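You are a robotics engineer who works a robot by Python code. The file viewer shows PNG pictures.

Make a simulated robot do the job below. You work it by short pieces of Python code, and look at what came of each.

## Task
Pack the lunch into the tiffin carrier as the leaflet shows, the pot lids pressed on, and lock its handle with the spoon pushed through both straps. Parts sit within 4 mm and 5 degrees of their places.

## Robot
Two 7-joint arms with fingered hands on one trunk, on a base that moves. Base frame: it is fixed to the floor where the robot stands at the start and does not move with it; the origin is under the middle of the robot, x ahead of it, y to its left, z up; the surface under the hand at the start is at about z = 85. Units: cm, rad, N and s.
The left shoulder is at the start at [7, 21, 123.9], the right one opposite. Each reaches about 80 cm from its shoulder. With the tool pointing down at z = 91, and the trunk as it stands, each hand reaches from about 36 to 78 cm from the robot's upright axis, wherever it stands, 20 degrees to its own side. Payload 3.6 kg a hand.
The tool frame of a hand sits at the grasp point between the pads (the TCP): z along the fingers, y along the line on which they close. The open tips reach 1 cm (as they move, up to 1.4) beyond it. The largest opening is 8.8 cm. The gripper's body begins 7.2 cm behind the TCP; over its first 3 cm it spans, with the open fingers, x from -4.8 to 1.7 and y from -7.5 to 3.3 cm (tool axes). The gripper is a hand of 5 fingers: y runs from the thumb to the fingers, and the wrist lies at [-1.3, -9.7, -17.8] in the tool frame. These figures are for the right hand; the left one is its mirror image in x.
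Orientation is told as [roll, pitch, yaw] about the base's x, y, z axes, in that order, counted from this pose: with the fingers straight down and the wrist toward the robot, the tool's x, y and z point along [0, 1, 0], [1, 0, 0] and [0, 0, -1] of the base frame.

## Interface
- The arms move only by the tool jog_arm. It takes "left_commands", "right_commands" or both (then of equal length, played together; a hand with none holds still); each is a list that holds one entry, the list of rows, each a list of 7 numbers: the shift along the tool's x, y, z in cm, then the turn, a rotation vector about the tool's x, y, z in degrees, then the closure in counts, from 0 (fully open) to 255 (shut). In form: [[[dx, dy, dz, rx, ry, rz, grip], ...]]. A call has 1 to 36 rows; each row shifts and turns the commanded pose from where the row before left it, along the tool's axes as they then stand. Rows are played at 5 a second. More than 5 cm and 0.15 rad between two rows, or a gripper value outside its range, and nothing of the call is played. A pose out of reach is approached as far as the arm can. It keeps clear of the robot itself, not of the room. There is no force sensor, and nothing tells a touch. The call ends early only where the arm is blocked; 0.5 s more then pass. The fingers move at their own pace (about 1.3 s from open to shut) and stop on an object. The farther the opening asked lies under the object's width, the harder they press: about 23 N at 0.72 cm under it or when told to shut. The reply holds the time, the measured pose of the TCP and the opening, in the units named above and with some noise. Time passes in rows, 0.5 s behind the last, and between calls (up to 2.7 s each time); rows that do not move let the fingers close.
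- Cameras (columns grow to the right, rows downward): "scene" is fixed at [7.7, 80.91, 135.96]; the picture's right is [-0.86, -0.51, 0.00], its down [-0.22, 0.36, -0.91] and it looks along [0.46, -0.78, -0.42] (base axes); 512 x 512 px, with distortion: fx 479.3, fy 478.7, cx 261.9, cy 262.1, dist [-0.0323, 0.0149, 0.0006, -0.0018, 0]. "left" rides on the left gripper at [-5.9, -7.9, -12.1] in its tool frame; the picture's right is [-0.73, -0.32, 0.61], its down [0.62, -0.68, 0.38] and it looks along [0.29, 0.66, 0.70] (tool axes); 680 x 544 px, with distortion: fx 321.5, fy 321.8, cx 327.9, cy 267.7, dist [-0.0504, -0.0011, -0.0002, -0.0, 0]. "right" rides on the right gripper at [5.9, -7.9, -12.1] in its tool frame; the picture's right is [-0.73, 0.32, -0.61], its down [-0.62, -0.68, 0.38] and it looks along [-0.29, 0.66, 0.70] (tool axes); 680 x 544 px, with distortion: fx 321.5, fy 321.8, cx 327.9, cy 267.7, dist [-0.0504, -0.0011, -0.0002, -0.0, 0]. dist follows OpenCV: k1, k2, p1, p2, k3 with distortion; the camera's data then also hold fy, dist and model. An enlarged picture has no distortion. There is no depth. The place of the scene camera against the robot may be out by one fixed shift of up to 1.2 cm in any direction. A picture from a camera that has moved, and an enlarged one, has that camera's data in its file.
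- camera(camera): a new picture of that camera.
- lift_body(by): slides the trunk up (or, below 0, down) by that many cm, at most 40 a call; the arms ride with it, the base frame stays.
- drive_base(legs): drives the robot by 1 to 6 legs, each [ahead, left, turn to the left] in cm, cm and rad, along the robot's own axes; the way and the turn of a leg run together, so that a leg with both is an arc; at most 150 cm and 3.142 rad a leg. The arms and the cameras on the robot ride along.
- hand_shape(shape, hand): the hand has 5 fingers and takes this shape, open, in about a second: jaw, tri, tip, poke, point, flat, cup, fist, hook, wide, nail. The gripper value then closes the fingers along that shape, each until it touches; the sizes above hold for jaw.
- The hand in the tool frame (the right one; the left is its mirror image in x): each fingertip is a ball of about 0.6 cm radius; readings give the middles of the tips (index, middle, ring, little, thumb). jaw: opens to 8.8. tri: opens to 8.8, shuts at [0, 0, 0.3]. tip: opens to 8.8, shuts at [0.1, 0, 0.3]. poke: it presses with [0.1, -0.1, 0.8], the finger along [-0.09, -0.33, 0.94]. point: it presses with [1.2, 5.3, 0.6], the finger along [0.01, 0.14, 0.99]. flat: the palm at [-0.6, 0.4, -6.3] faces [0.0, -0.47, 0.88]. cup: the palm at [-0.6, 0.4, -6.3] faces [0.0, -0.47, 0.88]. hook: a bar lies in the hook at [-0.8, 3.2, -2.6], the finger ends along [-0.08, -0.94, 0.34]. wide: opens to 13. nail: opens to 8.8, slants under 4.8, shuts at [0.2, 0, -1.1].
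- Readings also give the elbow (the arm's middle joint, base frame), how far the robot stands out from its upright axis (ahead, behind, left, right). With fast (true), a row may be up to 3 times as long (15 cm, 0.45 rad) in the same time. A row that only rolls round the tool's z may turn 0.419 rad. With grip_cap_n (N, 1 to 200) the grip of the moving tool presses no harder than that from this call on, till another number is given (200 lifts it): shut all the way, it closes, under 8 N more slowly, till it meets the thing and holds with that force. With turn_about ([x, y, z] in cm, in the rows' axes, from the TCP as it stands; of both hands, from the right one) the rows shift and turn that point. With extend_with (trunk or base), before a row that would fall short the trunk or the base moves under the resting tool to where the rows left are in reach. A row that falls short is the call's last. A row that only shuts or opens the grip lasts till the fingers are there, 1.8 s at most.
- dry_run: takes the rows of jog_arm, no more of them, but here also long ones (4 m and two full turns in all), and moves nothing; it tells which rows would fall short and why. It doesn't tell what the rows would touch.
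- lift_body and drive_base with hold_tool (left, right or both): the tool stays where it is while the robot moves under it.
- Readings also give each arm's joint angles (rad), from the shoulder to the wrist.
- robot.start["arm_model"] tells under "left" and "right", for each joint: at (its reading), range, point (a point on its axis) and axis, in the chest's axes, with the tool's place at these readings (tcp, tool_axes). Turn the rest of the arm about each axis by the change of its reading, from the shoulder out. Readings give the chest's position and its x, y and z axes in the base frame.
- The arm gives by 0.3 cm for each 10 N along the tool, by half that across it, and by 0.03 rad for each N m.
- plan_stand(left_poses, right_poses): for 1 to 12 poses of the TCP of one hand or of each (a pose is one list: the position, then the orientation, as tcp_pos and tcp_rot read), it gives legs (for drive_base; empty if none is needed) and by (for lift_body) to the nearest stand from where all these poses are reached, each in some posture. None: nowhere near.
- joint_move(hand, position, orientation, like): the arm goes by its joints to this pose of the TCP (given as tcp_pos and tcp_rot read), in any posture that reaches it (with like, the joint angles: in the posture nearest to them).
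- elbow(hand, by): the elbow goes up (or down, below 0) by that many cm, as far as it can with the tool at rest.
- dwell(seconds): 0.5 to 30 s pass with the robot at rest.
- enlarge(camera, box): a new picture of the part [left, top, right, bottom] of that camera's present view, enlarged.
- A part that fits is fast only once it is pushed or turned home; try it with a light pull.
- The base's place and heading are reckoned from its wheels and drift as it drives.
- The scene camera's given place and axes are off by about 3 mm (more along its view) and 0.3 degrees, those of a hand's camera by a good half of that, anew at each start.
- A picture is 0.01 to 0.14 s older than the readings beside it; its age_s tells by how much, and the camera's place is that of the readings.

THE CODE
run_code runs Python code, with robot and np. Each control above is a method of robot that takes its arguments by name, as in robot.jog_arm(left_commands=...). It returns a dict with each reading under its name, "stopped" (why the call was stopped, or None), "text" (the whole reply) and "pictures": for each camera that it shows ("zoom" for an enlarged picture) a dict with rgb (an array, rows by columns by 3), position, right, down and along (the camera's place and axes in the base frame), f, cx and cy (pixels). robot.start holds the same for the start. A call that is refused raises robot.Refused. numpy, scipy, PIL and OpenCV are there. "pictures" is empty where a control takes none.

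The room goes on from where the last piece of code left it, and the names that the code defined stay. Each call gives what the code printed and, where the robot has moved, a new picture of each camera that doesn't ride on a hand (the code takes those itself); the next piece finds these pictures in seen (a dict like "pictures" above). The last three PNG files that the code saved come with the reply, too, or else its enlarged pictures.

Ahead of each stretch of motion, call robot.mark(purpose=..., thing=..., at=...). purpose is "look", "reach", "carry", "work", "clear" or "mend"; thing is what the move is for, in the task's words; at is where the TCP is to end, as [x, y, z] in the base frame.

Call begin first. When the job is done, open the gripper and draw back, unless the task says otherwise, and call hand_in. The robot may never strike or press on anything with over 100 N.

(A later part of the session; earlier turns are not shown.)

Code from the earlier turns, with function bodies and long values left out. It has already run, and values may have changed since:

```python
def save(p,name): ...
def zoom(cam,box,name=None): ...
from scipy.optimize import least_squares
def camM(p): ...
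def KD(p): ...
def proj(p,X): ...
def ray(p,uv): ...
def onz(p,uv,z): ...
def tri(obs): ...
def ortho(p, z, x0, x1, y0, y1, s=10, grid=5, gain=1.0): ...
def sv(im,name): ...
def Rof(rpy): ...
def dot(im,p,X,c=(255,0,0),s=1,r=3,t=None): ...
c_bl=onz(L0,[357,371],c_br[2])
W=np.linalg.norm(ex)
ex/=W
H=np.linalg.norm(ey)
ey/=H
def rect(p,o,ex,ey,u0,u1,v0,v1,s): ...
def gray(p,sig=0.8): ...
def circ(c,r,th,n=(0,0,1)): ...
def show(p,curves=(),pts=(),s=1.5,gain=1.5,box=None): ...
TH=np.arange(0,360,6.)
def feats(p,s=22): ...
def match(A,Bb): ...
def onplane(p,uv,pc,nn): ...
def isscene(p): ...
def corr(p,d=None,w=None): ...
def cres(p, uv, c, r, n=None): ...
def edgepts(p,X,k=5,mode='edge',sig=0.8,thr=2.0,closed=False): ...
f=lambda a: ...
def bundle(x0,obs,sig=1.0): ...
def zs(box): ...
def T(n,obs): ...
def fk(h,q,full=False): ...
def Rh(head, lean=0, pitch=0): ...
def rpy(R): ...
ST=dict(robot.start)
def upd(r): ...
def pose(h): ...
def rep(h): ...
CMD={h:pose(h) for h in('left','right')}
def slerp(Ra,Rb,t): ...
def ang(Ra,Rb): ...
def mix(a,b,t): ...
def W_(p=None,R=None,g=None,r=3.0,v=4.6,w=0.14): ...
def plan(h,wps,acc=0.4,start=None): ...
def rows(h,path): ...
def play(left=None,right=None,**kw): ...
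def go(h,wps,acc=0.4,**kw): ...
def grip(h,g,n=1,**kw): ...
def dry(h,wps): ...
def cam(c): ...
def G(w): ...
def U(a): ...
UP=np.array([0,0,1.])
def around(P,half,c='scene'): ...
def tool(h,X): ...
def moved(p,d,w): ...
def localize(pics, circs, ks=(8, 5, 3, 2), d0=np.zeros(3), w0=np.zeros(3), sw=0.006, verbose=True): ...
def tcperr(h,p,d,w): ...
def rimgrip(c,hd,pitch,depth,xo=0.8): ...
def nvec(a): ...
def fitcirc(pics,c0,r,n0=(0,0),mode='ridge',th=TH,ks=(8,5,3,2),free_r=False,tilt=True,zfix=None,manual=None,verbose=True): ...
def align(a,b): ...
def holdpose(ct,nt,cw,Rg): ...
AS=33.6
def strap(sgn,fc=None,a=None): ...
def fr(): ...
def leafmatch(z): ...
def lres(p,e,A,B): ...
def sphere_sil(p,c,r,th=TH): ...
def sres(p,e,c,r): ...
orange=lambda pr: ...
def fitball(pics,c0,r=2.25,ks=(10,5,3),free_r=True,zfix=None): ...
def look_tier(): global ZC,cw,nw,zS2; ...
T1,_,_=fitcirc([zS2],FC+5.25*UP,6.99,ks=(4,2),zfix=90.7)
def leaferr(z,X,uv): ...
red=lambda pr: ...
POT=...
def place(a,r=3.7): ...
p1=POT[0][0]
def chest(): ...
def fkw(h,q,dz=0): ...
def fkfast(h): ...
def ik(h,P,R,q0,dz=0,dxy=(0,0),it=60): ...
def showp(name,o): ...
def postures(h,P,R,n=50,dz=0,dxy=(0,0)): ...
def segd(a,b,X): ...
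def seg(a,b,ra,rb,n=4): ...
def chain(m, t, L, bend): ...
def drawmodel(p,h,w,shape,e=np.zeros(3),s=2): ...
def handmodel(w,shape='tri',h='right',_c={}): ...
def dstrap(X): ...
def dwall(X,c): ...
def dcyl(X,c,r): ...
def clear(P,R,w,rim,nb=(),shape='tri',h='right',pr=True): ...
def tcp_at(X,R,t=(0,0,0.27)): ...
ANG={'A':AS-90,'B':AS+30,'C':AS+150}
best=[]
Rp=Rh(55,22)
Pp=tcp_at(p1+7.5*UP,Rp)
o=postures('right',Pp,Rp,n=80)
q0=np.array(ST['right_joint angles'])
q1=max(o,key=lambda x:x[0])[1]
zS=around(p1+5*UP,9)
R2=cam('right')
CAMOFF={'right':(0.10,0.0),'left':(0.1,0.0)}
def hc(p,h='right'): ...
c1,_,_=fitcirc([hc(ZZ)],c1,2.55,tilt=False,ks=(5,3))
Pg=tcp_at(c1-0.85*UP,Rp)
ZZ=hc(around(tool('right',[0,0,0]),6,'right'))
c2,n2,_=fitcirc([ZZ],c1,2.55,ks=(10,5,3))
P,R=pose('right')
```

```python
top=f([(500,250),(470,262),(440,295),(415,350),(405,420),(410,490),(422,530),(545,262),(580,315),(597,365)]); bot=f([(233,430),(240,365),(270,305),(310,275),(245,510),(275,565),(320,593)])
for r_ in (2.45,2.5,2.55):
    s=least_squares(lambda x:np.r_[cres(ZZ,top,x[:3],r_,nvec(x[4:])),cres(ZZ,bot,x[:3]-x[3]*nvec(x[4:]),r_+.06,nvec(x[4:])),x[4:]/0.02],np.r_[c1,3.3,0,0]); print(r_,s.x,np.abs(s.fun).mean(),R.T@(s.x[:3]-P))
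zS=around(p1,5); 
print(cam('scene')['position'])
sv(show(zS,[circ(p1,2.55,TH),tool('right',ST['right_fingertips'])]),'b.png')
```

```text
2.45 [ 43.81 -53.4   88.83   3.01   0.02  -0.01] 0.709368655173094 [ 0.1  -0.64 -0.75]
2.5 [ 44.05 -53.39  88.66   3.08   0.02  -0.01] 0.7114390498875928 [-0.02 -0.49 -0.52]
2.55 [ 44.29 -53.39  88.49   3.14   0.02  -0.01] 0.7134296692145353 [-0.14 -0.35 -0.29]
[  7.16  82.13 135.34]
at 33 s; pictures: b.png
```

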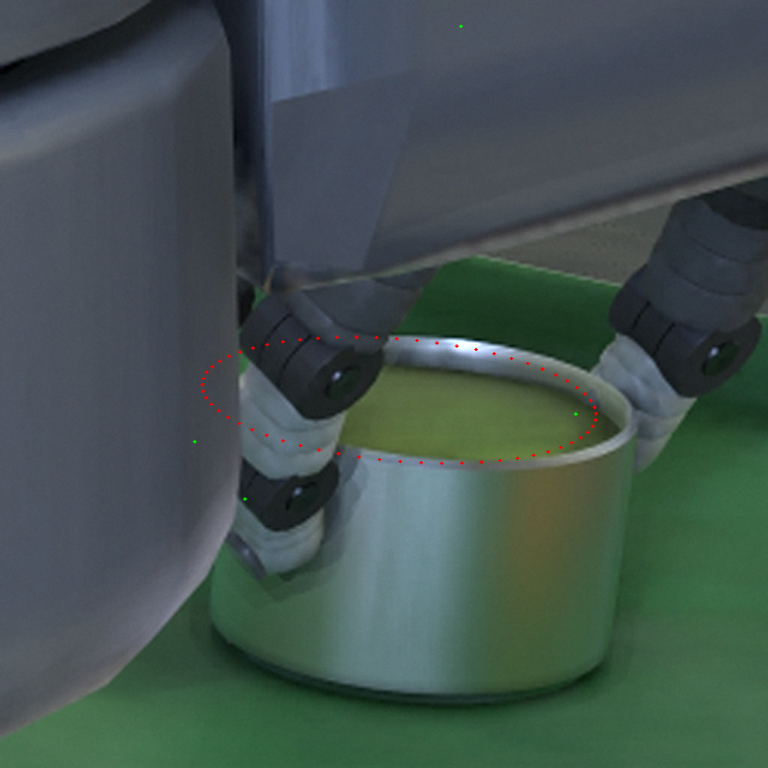

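```python
def dleaf(X):
    u=(X-c_bl)@ex; v=(X-c_bl)@ey; n=(X-c_bl)@np.cross(ex,ey)
    return np.linalg.norm(np.c_[u-np.clip(u,0,W),v-np.clip(v,0,H),n],axis=1)
def pathclear(path,rim,nb=(),shape='tri',h='right',e=np.zeros(3),w=None,load=None):
    out=[]
    for P,R,g in path:
        ww=w if w is not None else 8.8*(1-g/255)
        o=clear(P+e,R,ww,rim,nb,shape,h); A=np.vstack(list(handmodel(ww,shape,h).values())); lf=(dleaf(P+e+A[:,:3]@R.T)-A[:,3]).min()
        s='%s strap %s wall %s nb %s leaf %.1f'%(P,o['strap'],o['wall'],o['nb'],lf)
        if load is not None:
            X=circ(P+e+R@load[0],load[1],TH); s+=' load: strap %.1f wall %.1f'%(dstrap(X).min(),dwall(X,rim).min())
        if min(o['strap'][0],o['wall'][0],lf)<3: print(s)
eR=np.array([-0.2,-0.2,-0.35])
ctp=np.array([-0.05,-0.42,-0.5]); ntp=R.T@UP
RB=Rh(150,22); XB=place(ANG['B'],3.65)
def tcpfor(X,R,ct): return np.array(X)-R@ct-eR
P0=CMD['right'][0]
wp=[W_(P0+5*UP,v=2.5,r=3),W_([53,-32,98],Rh(100,22),r=8),W_([58.6,-12,97],Rh(135,22),r=4),W_(tcpfor(XB+95.2*UP,RB,ctp),RB,v=2.5)]
pathclear(plan('right',wp),T1,e=eR,w=5.2,load=(ctp-3.3*ntp,2.6)); r=dry('right',wp)
```

```text
[56.05 -2.38 95.57] strap (2.57, 'little') wall (4.03, 'thumb') nb (9, '') leaf 12.7 load: strap 2.6 wall 2.5
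[55.44 -0.07 95.23] strap (1.88, 'little') wall (4.02, 'thumb') nb (9, '') leaf 13.2 load: strap 1.8 wall 1.9
[55.16  0.99 95.07] strap (1.56, 'palm') wall (3.4, 'index') nb (9, '') leaf 13.5 load: strap 1.5 wall 1.4
19 x 1 every row is in reach
right fingertips at the last pose, as now bent (base frame): [[52.7, 1.8, 94.5], [53.3, 2.9, 95.0], [55.7, 0.8, 100.5], [56.1, 1.3, 101.3], [58.0, -0.5, 94.8]]
at 33 s; pictures: scene
```

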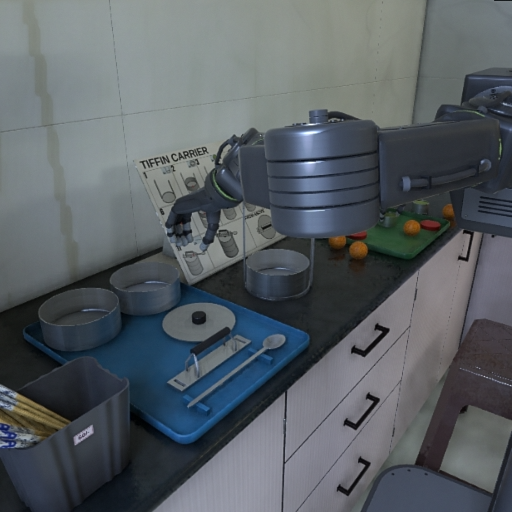

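```python
robot.mark(purpose='carry',thing='first chutney pot',at=list(XB+88.4*UP))
go('right',wp); rep('right')
def loc_right(rim,extra=(),th=TH,d0=None):
    z=hc(around(rim,9.5,'right'))
    d,w=localize([z],[(rim,6.99,'ridge',th)]+list(extra),ks=(12,6,3,2),d0=eR if d0 is None else d0,sw=0.003)
    e=tcperr('right',z,d,w); print('tcp err',e); return moved(z,d,w),e
ZZ,e=loc_right(T1)
P,R=pose('right'); cw=P+e+R@ctp; print('pot at',cw,'target',XB)
cc=[circ(T1,6.99,TH),circ(cw,2.52,TH),circ(cw-3.15*UP,2.58,TH),strap(1),strap(-1)]
sv(show(ZZ,cc),'a.png'); zS=around(T1+3*UP,10); sv(show(zS,cc,s=2),'b.png')
```

```text
right 19 rows; meas [55.11  0.99 94.98] err [-0.05 -0.   -0.09] rot err [ 0.02 -0.08  0.11] w 4.36 t 38.2
right pos [55.11  0.99 94.98] rpy [-22.06   0.06 150.11] w 4.36 q [ 1.39  0.26 -1.68  1.27  2.18 -1.12 -1.96] elb [ 43.69 -32.02 118.5 ] t 38.2
cam shift [-0.04 -0.01 -0.19] turn deg [0.15 0.18 0.  ] n 58 med 0.1756443799851668
tcp err [-0.07  0.02 -0.15]
pot at [55.34  0.68 95.31] target [55.25  0.46  0.  ]
at 38 s; pictures: scene, a.png, b.png
```

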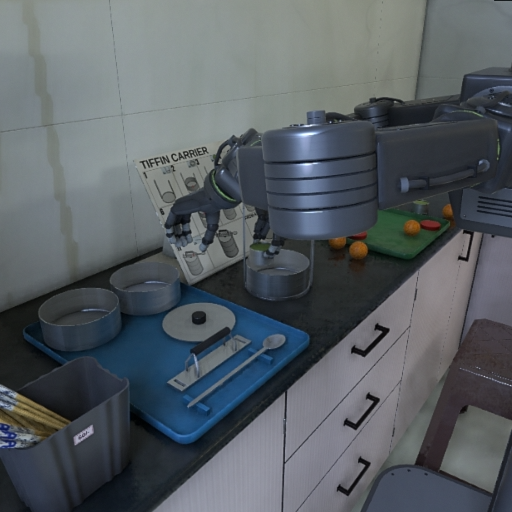

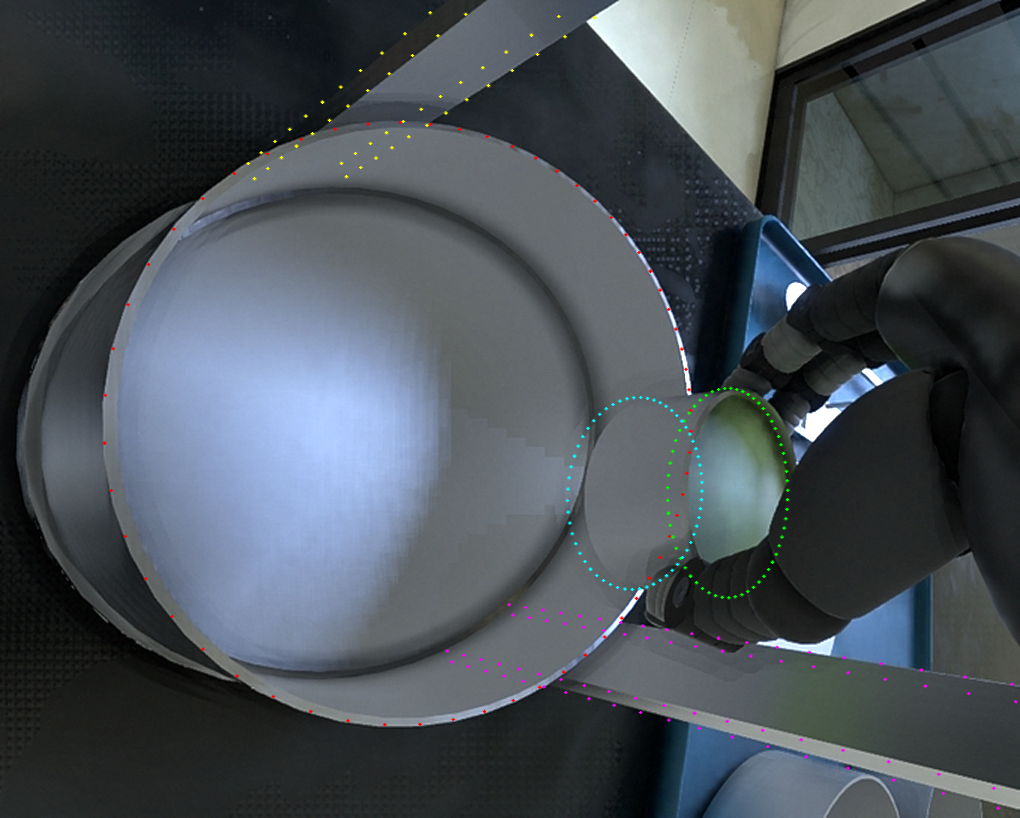

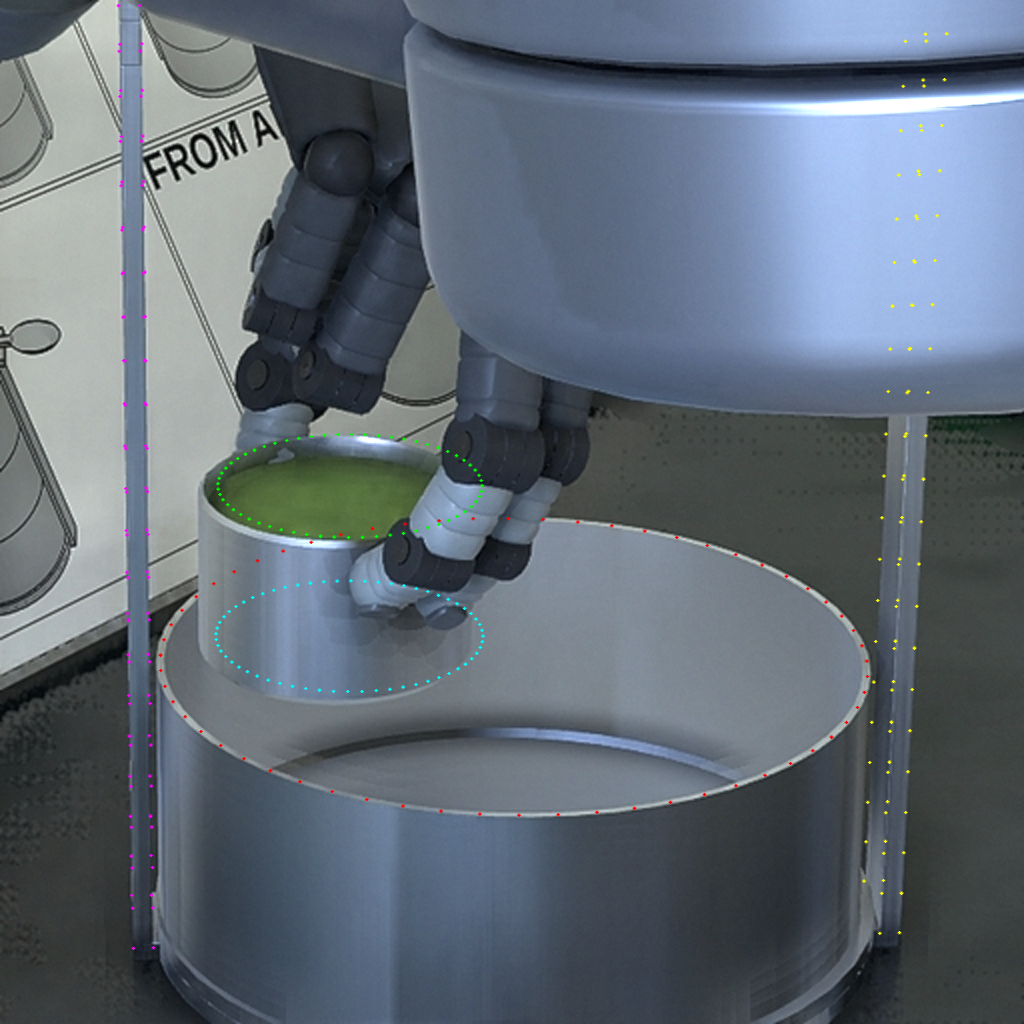

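```python
f2=lambda a:(np.array(a,float)+.5)/2-.5
def fitcyl(obs,c0,r0,h0,dr=0.06,sr=0.05,sh=0.2):
    def F(x):
        n=nvec(x[3:5]); o=[[(x[5]-r0)/sr,(x[6]-h0)/sh],x[3:5]/0.1]
        for p,t,b in obs:
            if t is not None: o.append(cres(p,t,x[:3],x[5],n))
            if b is not None: o.append(cres(p,b,x[:3]-x[6]*n,x[5]+dr,n))
        return np.concatenate(o)
    s=least_squares(F,np.r_[c0,0,0,r0,h0]); x=s.x; print('cyl',x[:3],'tilt',np.degrees(x[3:5]),'r,h',x[5:],'res',np.abs(s.fun).mean()); return x[:3],nvec(x[3:5]),x[5],x[6]
c2,n2,_,_=fitcyl([(zS,f2([(203,490),(225,455),(300,437),(370,438),(435,455),(250,532),(320,545),(385,540)]),f2([(200,645),(240,685),(330,703),(420,690),(470,655)])),(ZZ,f([(730,390),(700,420),(688,480),(693,540),(760,398),(790,440)]),f([(586,490),(595,440),(620,408),(595,545),(620,578)]))],cw,2.52,3.15)
print(ST['right_fingertips'])
```

```text
cyl [55.26  1.21 95.41] tilt [-1.03  0.44] r,h [2.56 3.21] res 0.7385387665353838
[[0.56, 2.55, 0.29], [-0.81, 2.46, 0.43], [-2.12, -0.46, -5.52], [-3.12, -0.46, -5.95], [0.06, -3.22, 0.18]]
at 38 s; pictures: none, as the robot has not moved
```

```python
a=f([(345,197),(450,222),(545,300),(585,400),(560,540),(480,625),(370,665),(250,215)]); b=f2([(520,738),(400,747),(640,752),(720,775),(300,772)])
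s=least_squares(lambda x:np.r_[cres(ZZ,a,np.r_[T1[:2],x[0]],x[1]),cres(zS,b,np.r_[T1[:2],x[0]],x[1])],[85.5,6.7]); print(s.x,s.fun)
zf=s.x[0]
P0=CMD['right'][0]; dv=XB-c2; dv[2]=0
go('right',[W_(P0+dv-1.6*UP,v=2,r=1),W_(P0+dv+(zf+3.3-c2[2]+1)*UP,v=2,r=0.3),W_(P0+dv+(zf+3.3-c2[2]-0.1)*UP,v=0.7)])
cc=[circ(T1,6.99,TH),circ(XB+(zf+3.3)*UP,2.55,TH),circ(XB+(zf+.1)*UP,2.6,TH)]
ZZ,e=loc_right(T1); sv(show(ZZ,cc),'a.png'); zS=around(T1,9); sv(show(zS,cc,s=2),'b.png')
```

```text
[85.76  6.63] [ 0.32  1.01  1.23  0.27 -3.43 -3.71 -1.16  2.91 -0.09  1.13 -0.18 -0.52  1.46]
right 6 rows; meas [55.06  0.31 88.85] err [-0.08  0.07  0.23] rot err [ 0.02 -0.08  0.11] w 4.36 t 39.6
cam shift [-0.17 -0.17 -0.21] turn deg [ 0.69 -0.06  0.  ] n 43 med 0.6028353150482032
tcp err [-0.16 -0.06 -0.06]
at 40 s; pictures: scene, a.png, b.png
```

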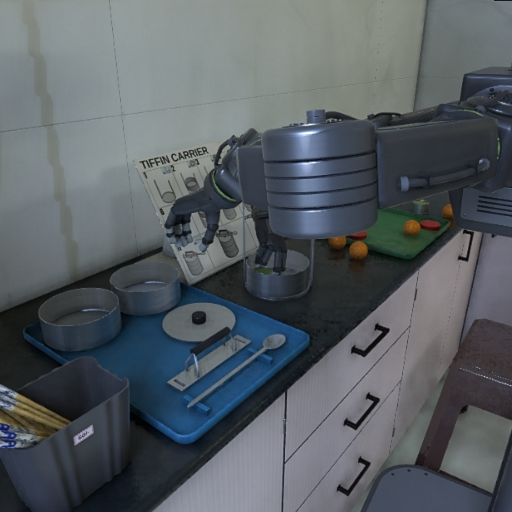

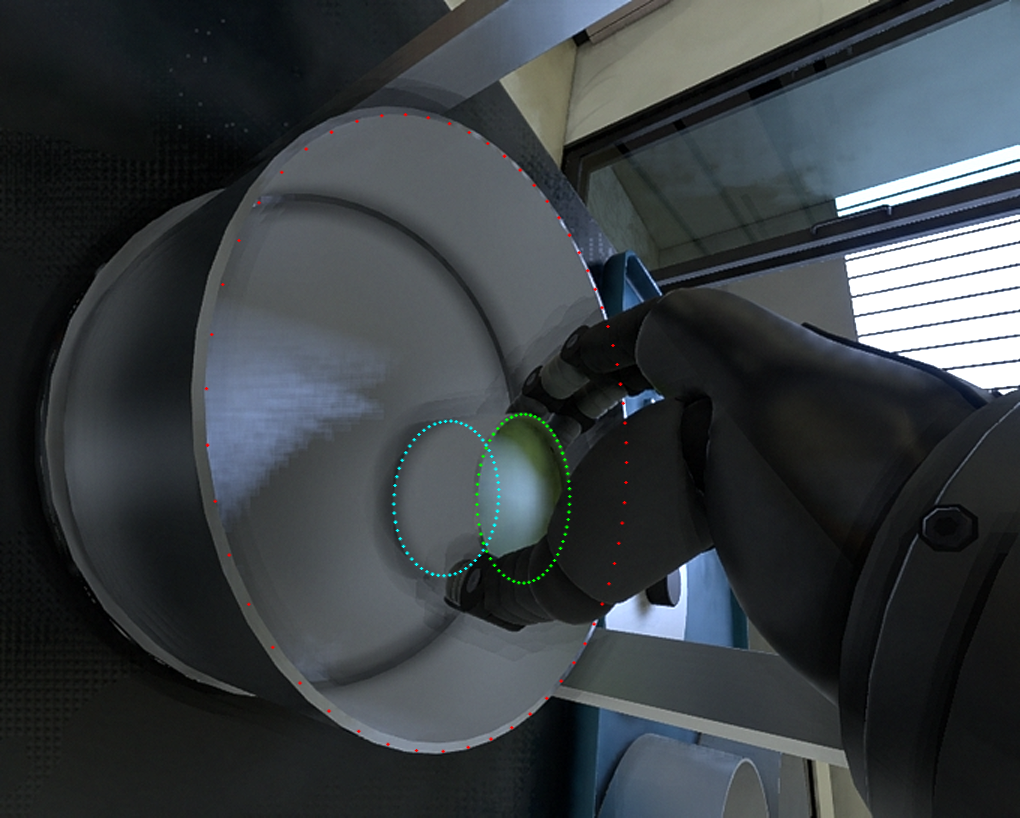

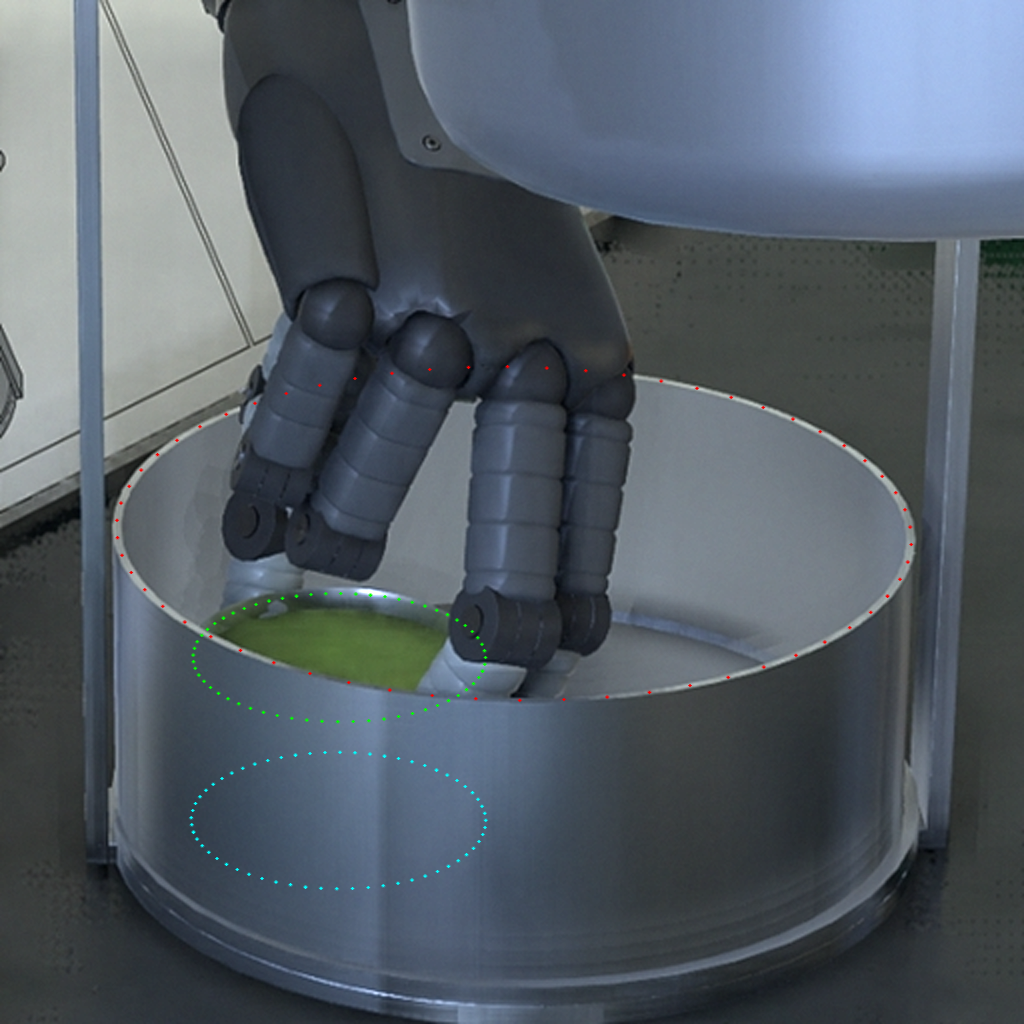

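```python
def release(h,w,back=0.25,up=0.1):
    P,R=CMD[h]; P1=P-back*R[:,1]*[1,1,0]+up*UP
    return [(P+up*UP*.5,R,G(w)),(P+(P1-P)*.6,R,G(w)),(P1,R,G(w))]
def chainplan(h,first,wps,acc=0.4): return first+plan(h,wps,acc,start=first[-1])
robot.mark(purpose='clear',thing='first chutney pot',at=[58.6,-12,97])
rel=release('right',5.9); P1=rel[-1][0]
play(right=chainplan('right',rel,[W_(P1+3.2*UP,v=1.6,r=1.5),W_(P1+5.5*UP+[0,-1.5,0],v=3)]))
ZZ,e=loc_right(T1); 
zS=around(T1,9); PB,_,_=fitcirc([ZZ,zS],XB+89.1*UP,2.55,tilt=False,ks=(8,4,2),zfix=89.08)
cc=[circ(T1,6.99,TH),circ(PB,2.55,TH)]; sv(show(ZZ,cc),'a.png');  sv(show(zS,cc,s=2),'b.png')
p2=POT[1][0]; RC=Rh(92,-9); Rp=Rh(30,-9)
wp=[W_([58.6,-12,98],Rh(130,15),r=5),W_([50,-38,101],Rh(80,0),G(7.2),r=10),W_(tcp_at(p2+5.5*UP,Rp),Rp)]
pathclear(plan('right',wp),T1); r=dry('right',wp)
```

```text
right 8 rows; meas [55.22 -1.4  94.1 ] err [-0.14 -0.02 -0.12] rot err [-0.03 -0.18  0.12] w 5.94 t 42.6
cam shift [-0.03 -0.09 -0.27] turn deg [0.21 0.11 0.  ] n 59 med 0.10498582241769247
tcp err [-0.05 -0.05 -0.22]
circle [55.37  0.47 89.08] tilt deg [ 0. -0.] r 2.550 n [45, 33] med 0.88
[55.65 -2.33 94.55] strap (2.57, 'little') wall (3.38, 'thumb') nb (9, '') leaf 12.3
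20 x 1 every row is in reach
right fingertips at the last pose, as now bent (base frame): [[41.9, -69.8, 93.6], [42.7, -71.1, 93.4], [40.2, -75.0, 98.1], [40.7, -76.0, 98.5], [36.2, -74.1, 93.5]]
at 43 s; pictures: scene, a.png, b.png
```

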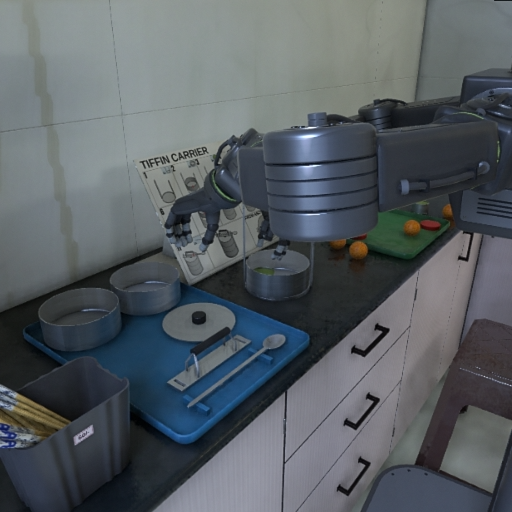

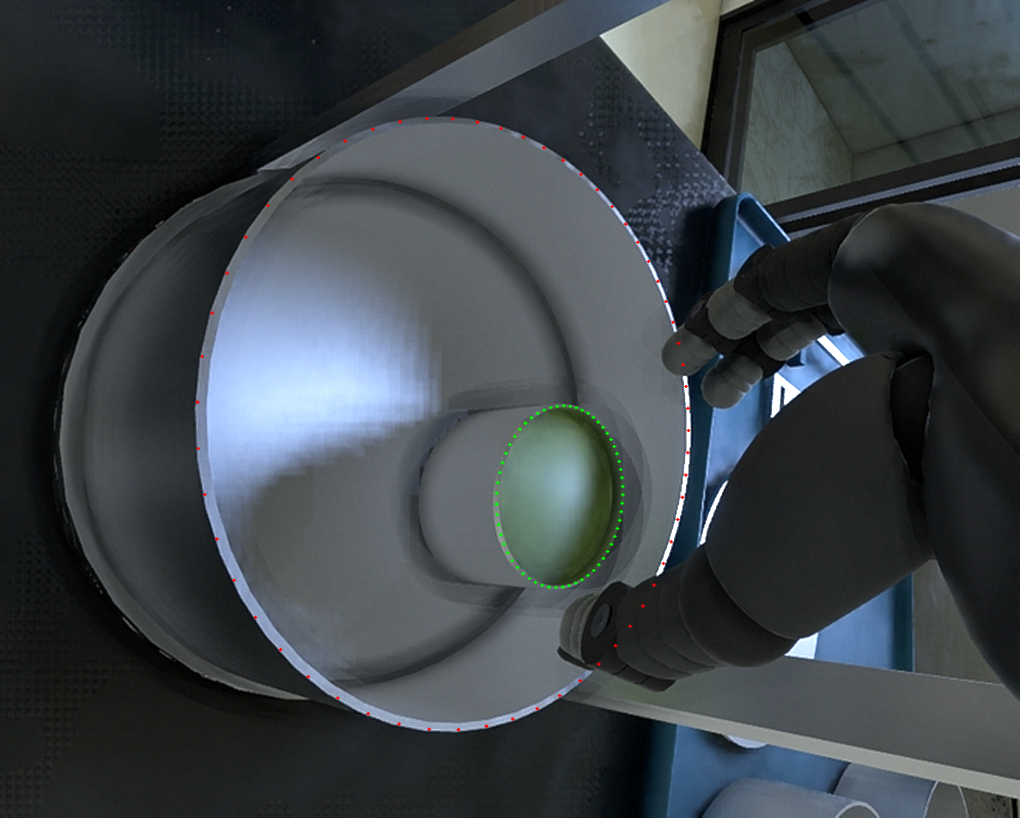

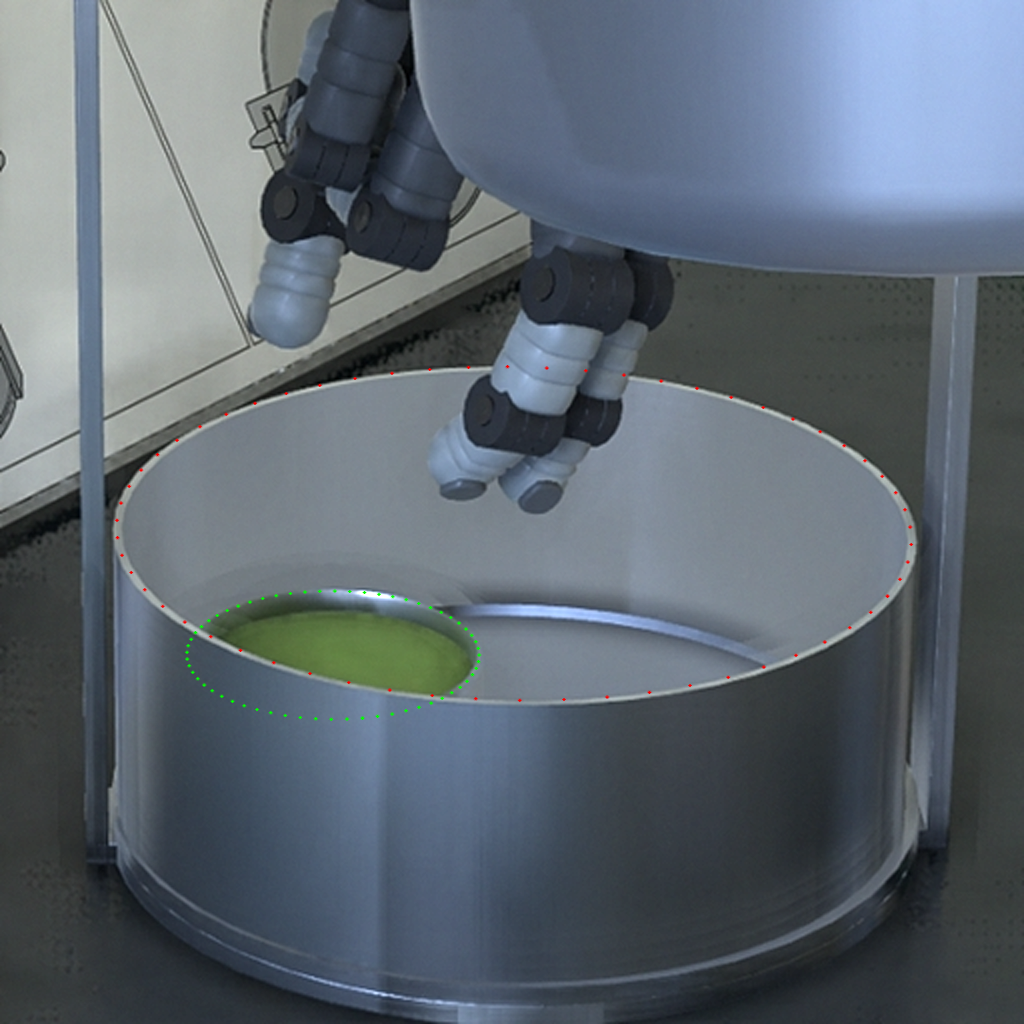

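```python
robot.mark(purpose='reach',thing='second chutney pot',at=list(p2-0.6*UP))
go('right',wp); rep('right')
ZZ=hc(around(p2,6,'right')); c1,_,_=fitcirc([ZZ],p2+[0.1,0.2,0.3],2.55,tilt=False,ks=(25,12,5,3))
sv(show(ZZ,[circ(c1,2.55,TH),circ(c1-3.2*UP,2.6,TH),tool('right',ST['right_fingertips'])]),'a.png')
R3=cam('right'); sv(show(R3),'c.png')
```

```text
right 20 rows; meas [ 39.08 -72.31  93.99] err [-0.24 -0.01  0.17] rot err [ 0.12  0.13 -0.03] w 7.28 t 47.8
right pos [ 39.08 -72.31  93.99] rpy [ 9.17  0.06 29.97] w 7.28 q [ 1.29  1.5  -1.93  0.69  2.77 -1.3  -1.62] elb [ 18.2  -57.38 121.55] t 47.8
circle [ 39.2  -71.88  88.33] tilt deg [-0. -0.] r 2.550 n [57] med 0.35
at 48 s; pictures: scene, a.png, c.png
```

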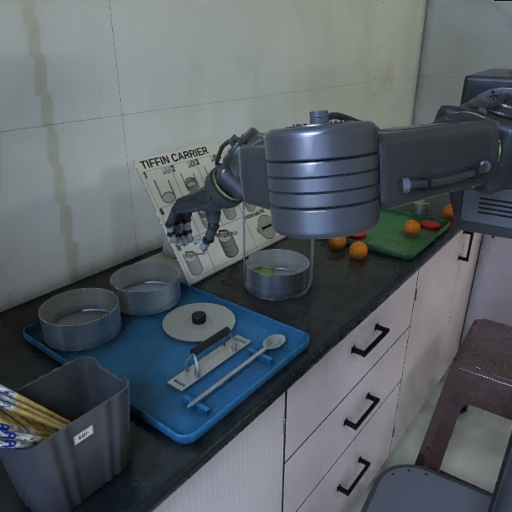

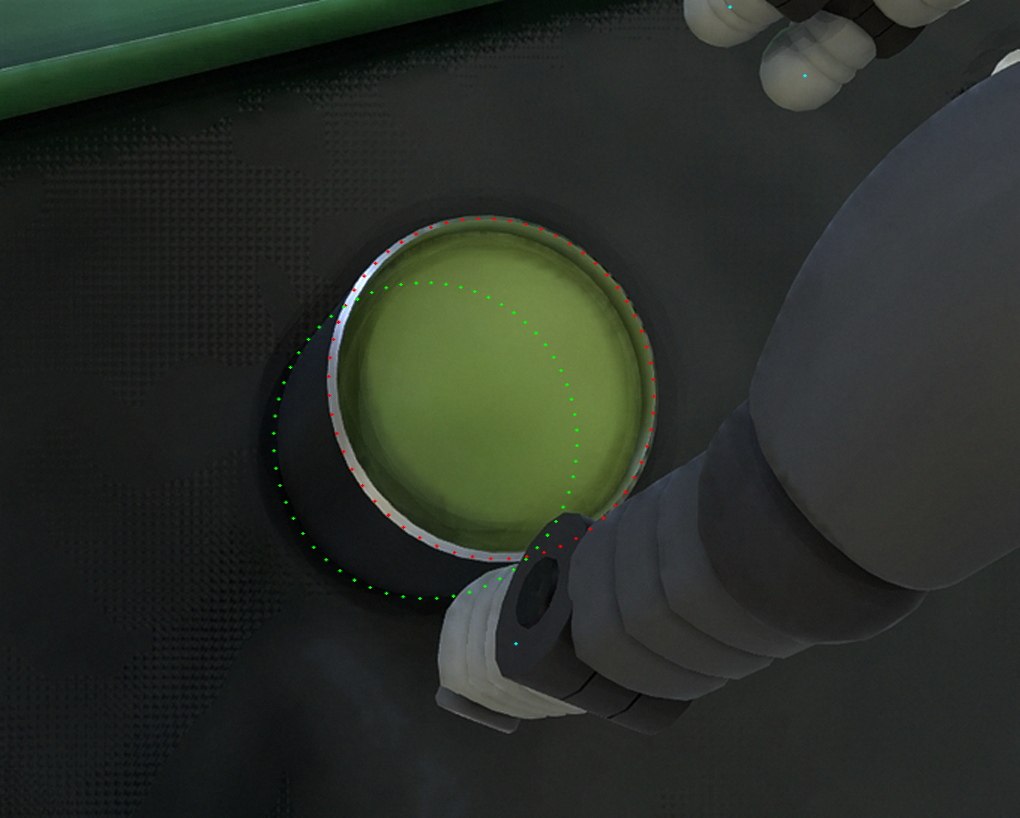

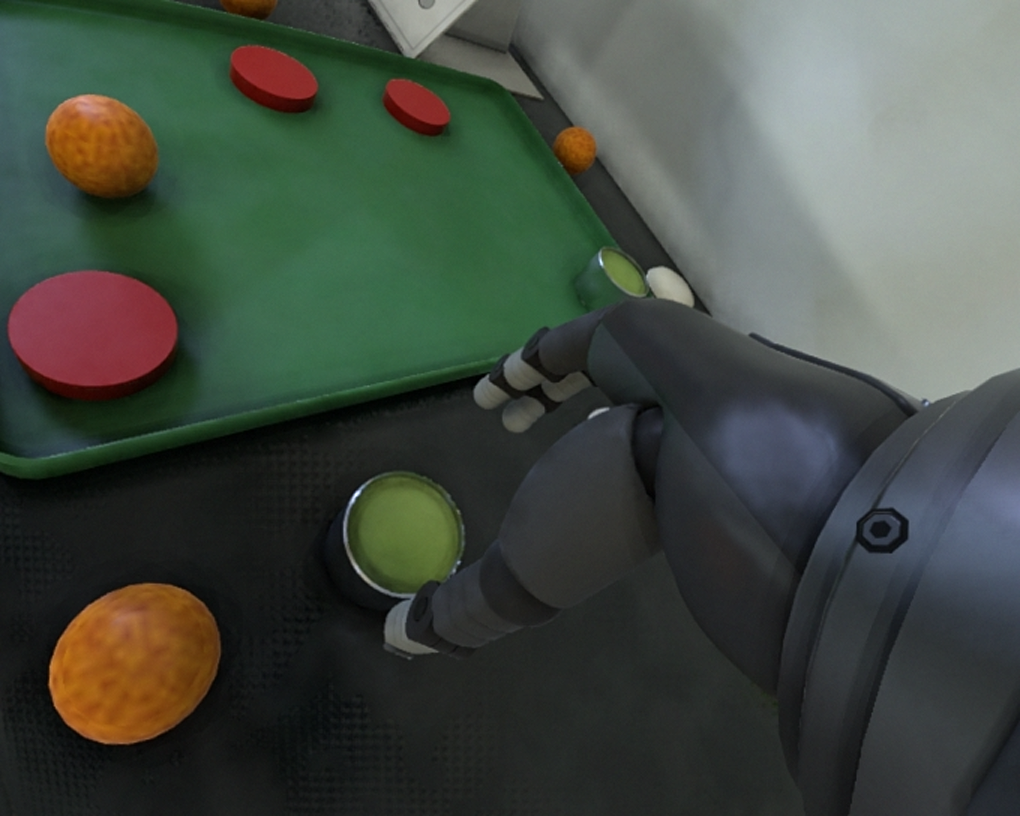

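```python
Rp=Rh(10,-9); Pg=tcp_at(c1-0.9*UP,Rp)+0.15*U(10)
go('right',[W_(Pg+2.5*UP,Rp,v=3,r=1),W_(Pg,v=1.5)])
grip('right',255,grip_cap_n=10); print(ST['right_fingertips'])
P,R=pose('right'); ctp=R.T@(c1-P); ft=np.array(ST['right_fingertips']); ctp[1]=((ft[0,1]+ft[1,1])/2+.06+ft[4,1])/2; ntp=R.T@UP; print(ctp)
eR=np.array([-0.07,-0.03,-0.2]); XC=place(ANG['C'],3.65); P0=CMD['right'][0]
wp=[W_(P0+6*UP,v=2.5,r=3),W_([48,-40,99],Rh(55,-9),r=8),W_([54.3,-13,97],Rh(92,-9),r=4),W_(tcpfor(XC+95.2*UP,RC,ctp),RC,v=2.5)]
pathclear(plan('right',wp),T1,e=eR,w=5.2,load=(ctp-3.3*ntp,2.6)); r=dry('right',wp)
```

```text
right 6 rows; meas [ 39.35 -71.8   87.75] err [-0.    0.09  0.05] rot err [-0.08  0.1   0.26] w 7.28 t 51.2
right 1 rows; meas [ 39.31 -71.84  87.73] err [-0.04  0.05  0.03] rot err [-0.08  0.1   0.26] w 4.58 t 53.0
[[0.7, 2.65, 0.34], [-0.77, 2.79, 0.29], [-2.13, -0.61, -4.71], [-3.17, -0.69, -5.24], [0.03, -3.06, 0.24]]
[ 0.08 -0.14 -0.6 ]
[51.34 -5.98 95.47] strap (2.88, 'thumb') wall (3.73, 'thumb') nb (9, '') leaf 16.8 load: strap 1.0 wall 1.9
[50.44 -3.84 95.01] strap (1.8, 'thumb') wall (3.58, 'thumb') nb (9, '') leaf 17.6 load: strap 1.4 wall 1.7
[50.03 -2.87 94.8 ] strap (1.64, 'thumb') wall (3.43, 'index') nb (9, '') leaf 17.9 load: strap 1.7 wall 1.4
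22 x 1 every row is in reach
right fingertips at the last pose, as now bent (base frame): [[49.2, -0.2, 94.6], [50.6, 0.0, 94.4], [52.9, -3.4, 99.2], [54.0, -3.4, 99.6], [50.1, -6.0, 94.6]]
at 53 s; pictures: scene
```

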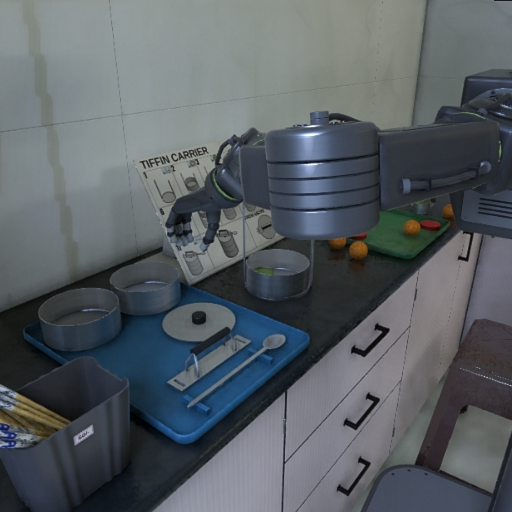

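```python
robot.mark(purpose='carry',thing='second chutney pot',at=list(XC+88.6*UP))
wp=[W_(P0+6*UP,v=2.5,r=3),W_([48,-40,99],Rh(55,-9),r=8),W_([54.8,-13,97],Rh(92,-9),r=4),W_([52.3,-4.5,95.6],RC,v=3,r=2),W_(tcpfor(XC+95.2*UP,RC,ctp),RC,v=2.5)]
go('right',wp); rep('right')
ZZ,e=loc_right(T1)
P,R=pose('right'); cw=P+e+R@ctp; print('pot at',cw,'target',XC)
zS=around(T1+3*UP,10); c2,n2,_=fitcirc([ZZ,zS],cw,2.55,ks=(6,4,2),tilt=False)
cc=[circ(T1,6.99,TH),circ(c2,2.55,TH),circ(c2-3.2*UP,2.6,TH),circ(PB,2.55,TH)]
sv(show(ZZ,cc),'a.png');  sv(show(zS,cc,s=2),'b.png')
```

```text
right 22 rows; meas [50.12 -2.82 95.01] err [0.09 0.05 0.21] rot err [ 0.28  0.18 -0.21] w 4.32 t 59.4
right pos [50.12 -2.82 95.01] rpy [ 9.17 -0.29 91.79] w 4.32 q [ 1.11  0.46 -1.33  1.67  1.6  -1.11 -0.5 ] elb [ 39.84 -37.92 111.8 ] t 59.4
cam shift [-0.08  0.03 -0.23] turn deg [ 0.03 -0.13  0.  ] n 39 med 0.06963079845566215
tcp err [-0.05  0.03 -0.22]
pot at [50.09 -2.93 95.4 ] target [49.98 -3.04  0.  ]
circle [51.37 -5.25 94.14] tilt deg [ 0. -0.] r 2.550 n [34] med 1.07
at 59 s; pictures: scene, a.png, b.png
```

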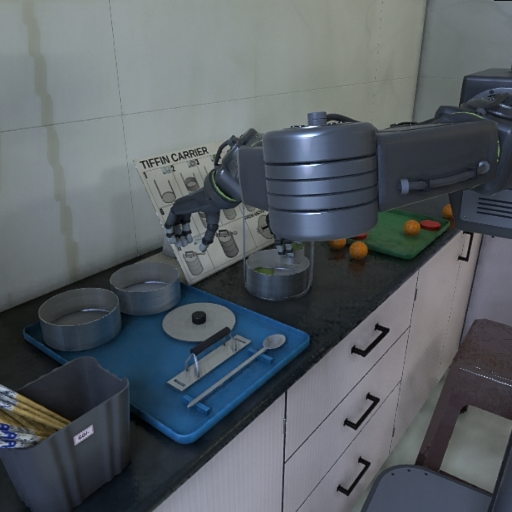

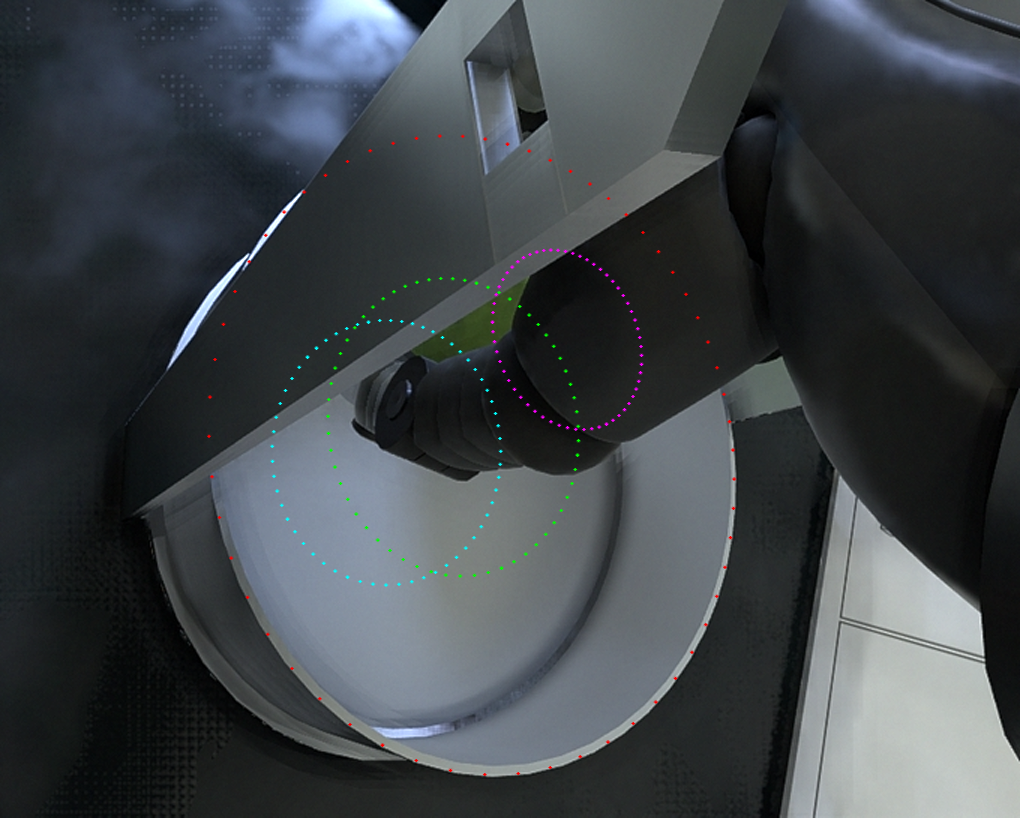

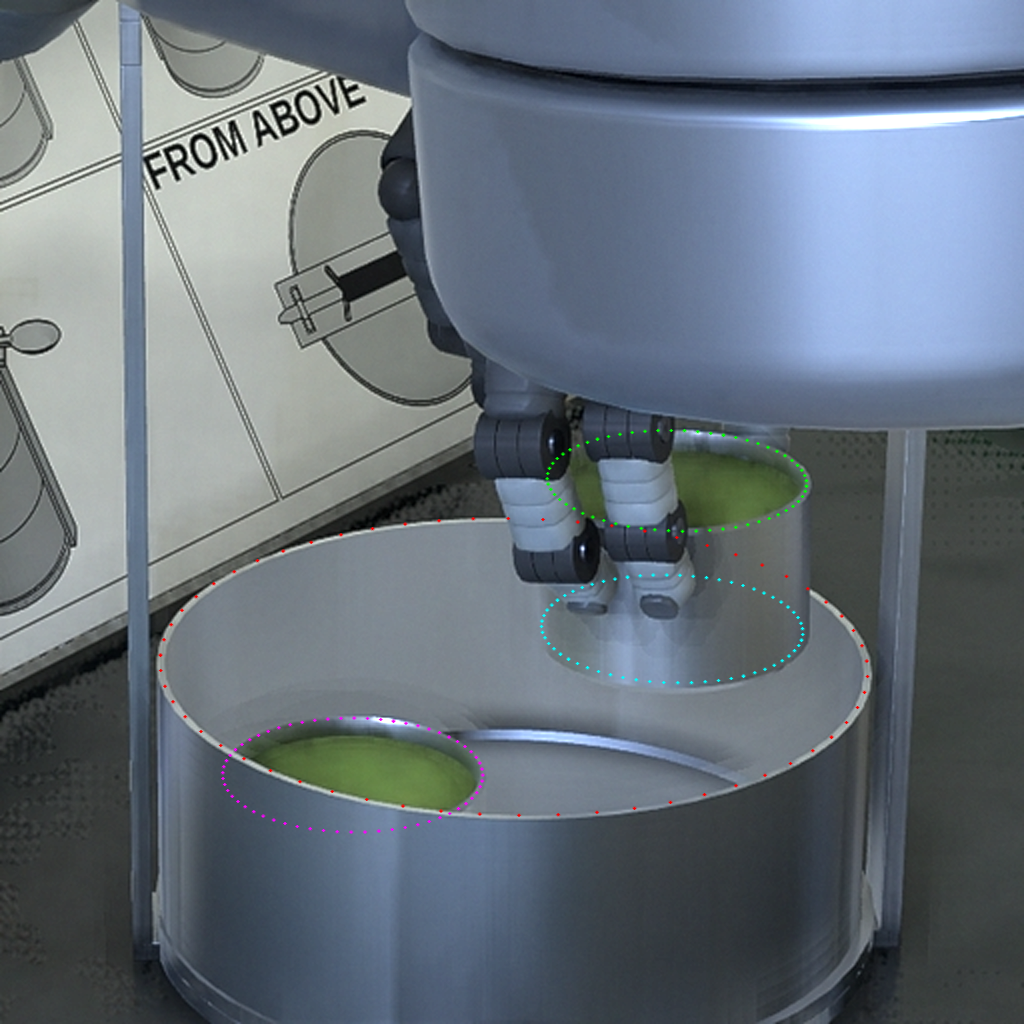

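```python
HOLE1=ZZ
dv=np.array([-0.1,-0.2,0]); P0=CMD['right'][0]; dz=89.05-95.38
go('right',[W_(P0+dv-1.6*UP,v=2,r=1),W_(P0+dv+(dz+1)*UP,v=2,r=0.3),W_(P0+dv+(dz-0.05)*UP,v=0.7)]); rep('right')
zS=around(T1,9); cc=[circ(T1,6.99,TH),circ(XC+89.08*UP,2.55,TH),circ(PB,2.55,TH)]; sv(show(zS,cc,s=2),'b.png')
```

```text
right 5 rows; meas [49.92 -3.15 88.73] err [-0.01 -0.08  0.31] rot err [ 0.17  0.12 -0.04] w 4.33 t 60.7
right pos [49.92 -3.15 88.73] rpy [ 9.11 -0.17 91.96] w 4.33 q [ 1.01  0.44 -1.37  1.57  1.55 -1.04 -0.6 ] elb [ 38.55 -37.34 109.09] t 60.7
at 61 s; pictures: scene, b.png
```

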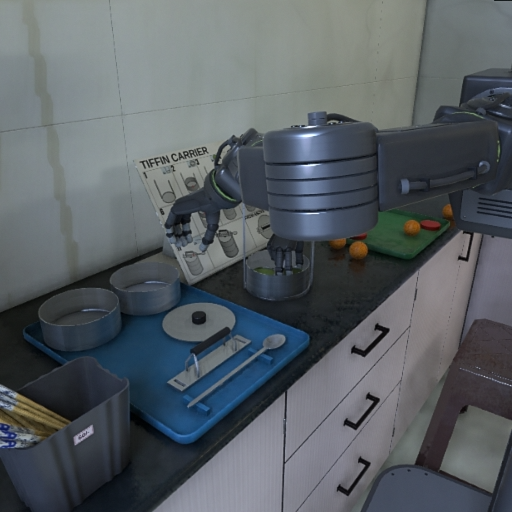

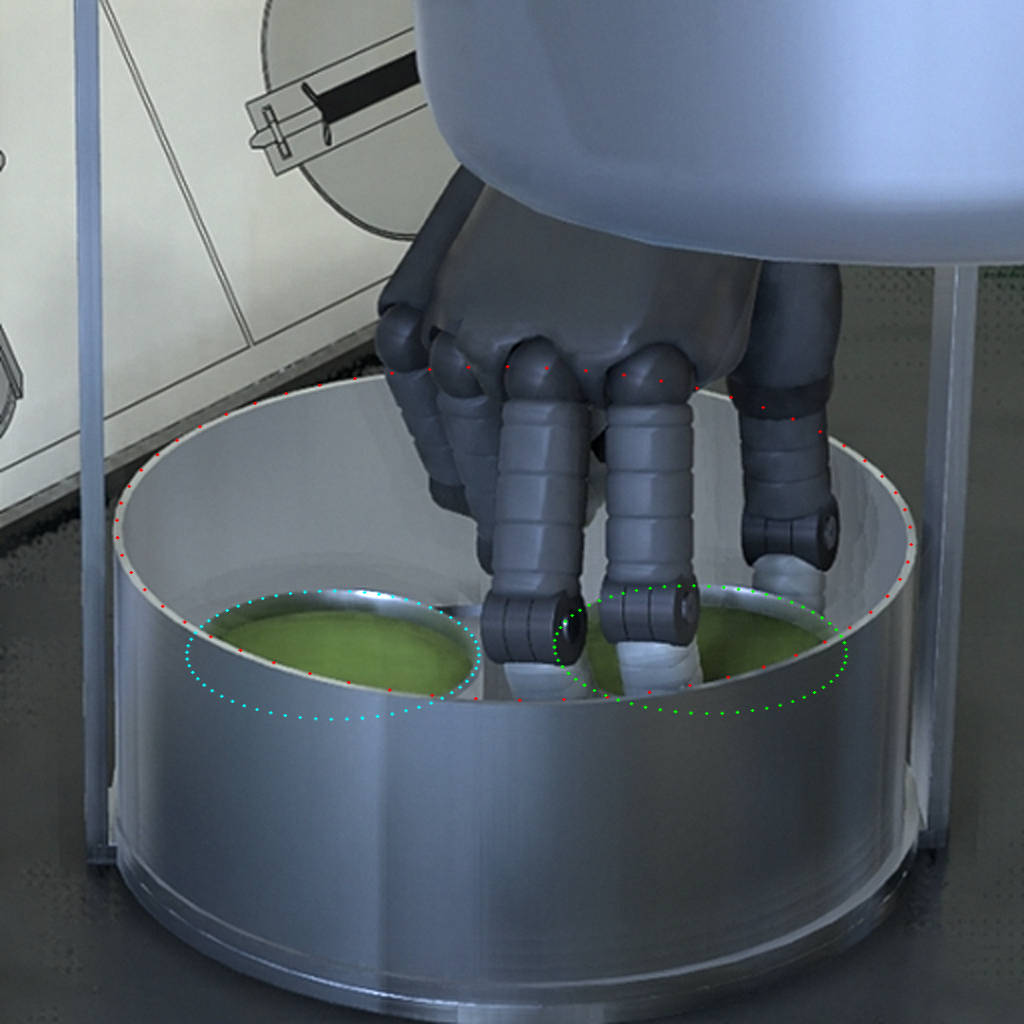

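```python
robot.mark(purpose='clear',thing='second chutney pot',at=[54.8,-13,97])
rel=release('right',5.9,back=0.2); P1=rel[-1][0]
play(right=chainplan('right',rel,[W_(P1+4.0*UP,v=1.6,r=1.5),W_([53,-6,95.5],v=3)]))
ZZ,e=loc_right(T1); zS=around(T1,9)
PC,_,_=fitcirc([ZZ,zS],XC+89.1*UP,2.55,tilt=False,ks=(6,4,2),zfix=89.08)
cc=[circ(T1,6.99,TH),circ(PB,2.55,TH),circ(PC,2.55,TH)]; sv(show(ZZ,cc),'a.png');  sv(show(zS,cc,s=1.5),'b.png')
p3=POT[2][0]; RA=Rh(45,4,5); Rp=Rh(-28,4,5)
wp=[W_([55.5,-14,98],Rh(85,-5),r=5),W_([58,-42,101],Rh(25,0),G(7.2),r=10),W_(tcp_at(p3+5.5*UP,Rp),Rp)]
pathclear(plan('right',wp),T1); r=dry('right',wp)
```

```text
right 9 rows; meas [52.98 -5.93 95.43] err [-0.02  0.07 -0.07] rot err [ 0.17  0.12 -0.21] w 5.88 t 63.7
cam shift [-0.01 -0.12 -0.17] turn deg [-0.1  0.4 -0. ] n 45 med 0.25345009651438355
tcp err [-0.1  -0.14 -0.21]
circle [50.01 -3.13 89.08] tilt deg [-0. -0.] r 2.550 n [52, 34] med 0.68
19 x 1 every row is in reach
right fingertips at the last pose, as now bent (base frame): [[69.9, -64.5, 94.3], [69.2, -65.7, 94.4], [64.7, -64.5, 99.0], [64.2, -65.3, 99.7], [63.3, -61.8, 93.8]]
at 64 s; pictures: scene, a.png, b.png
```

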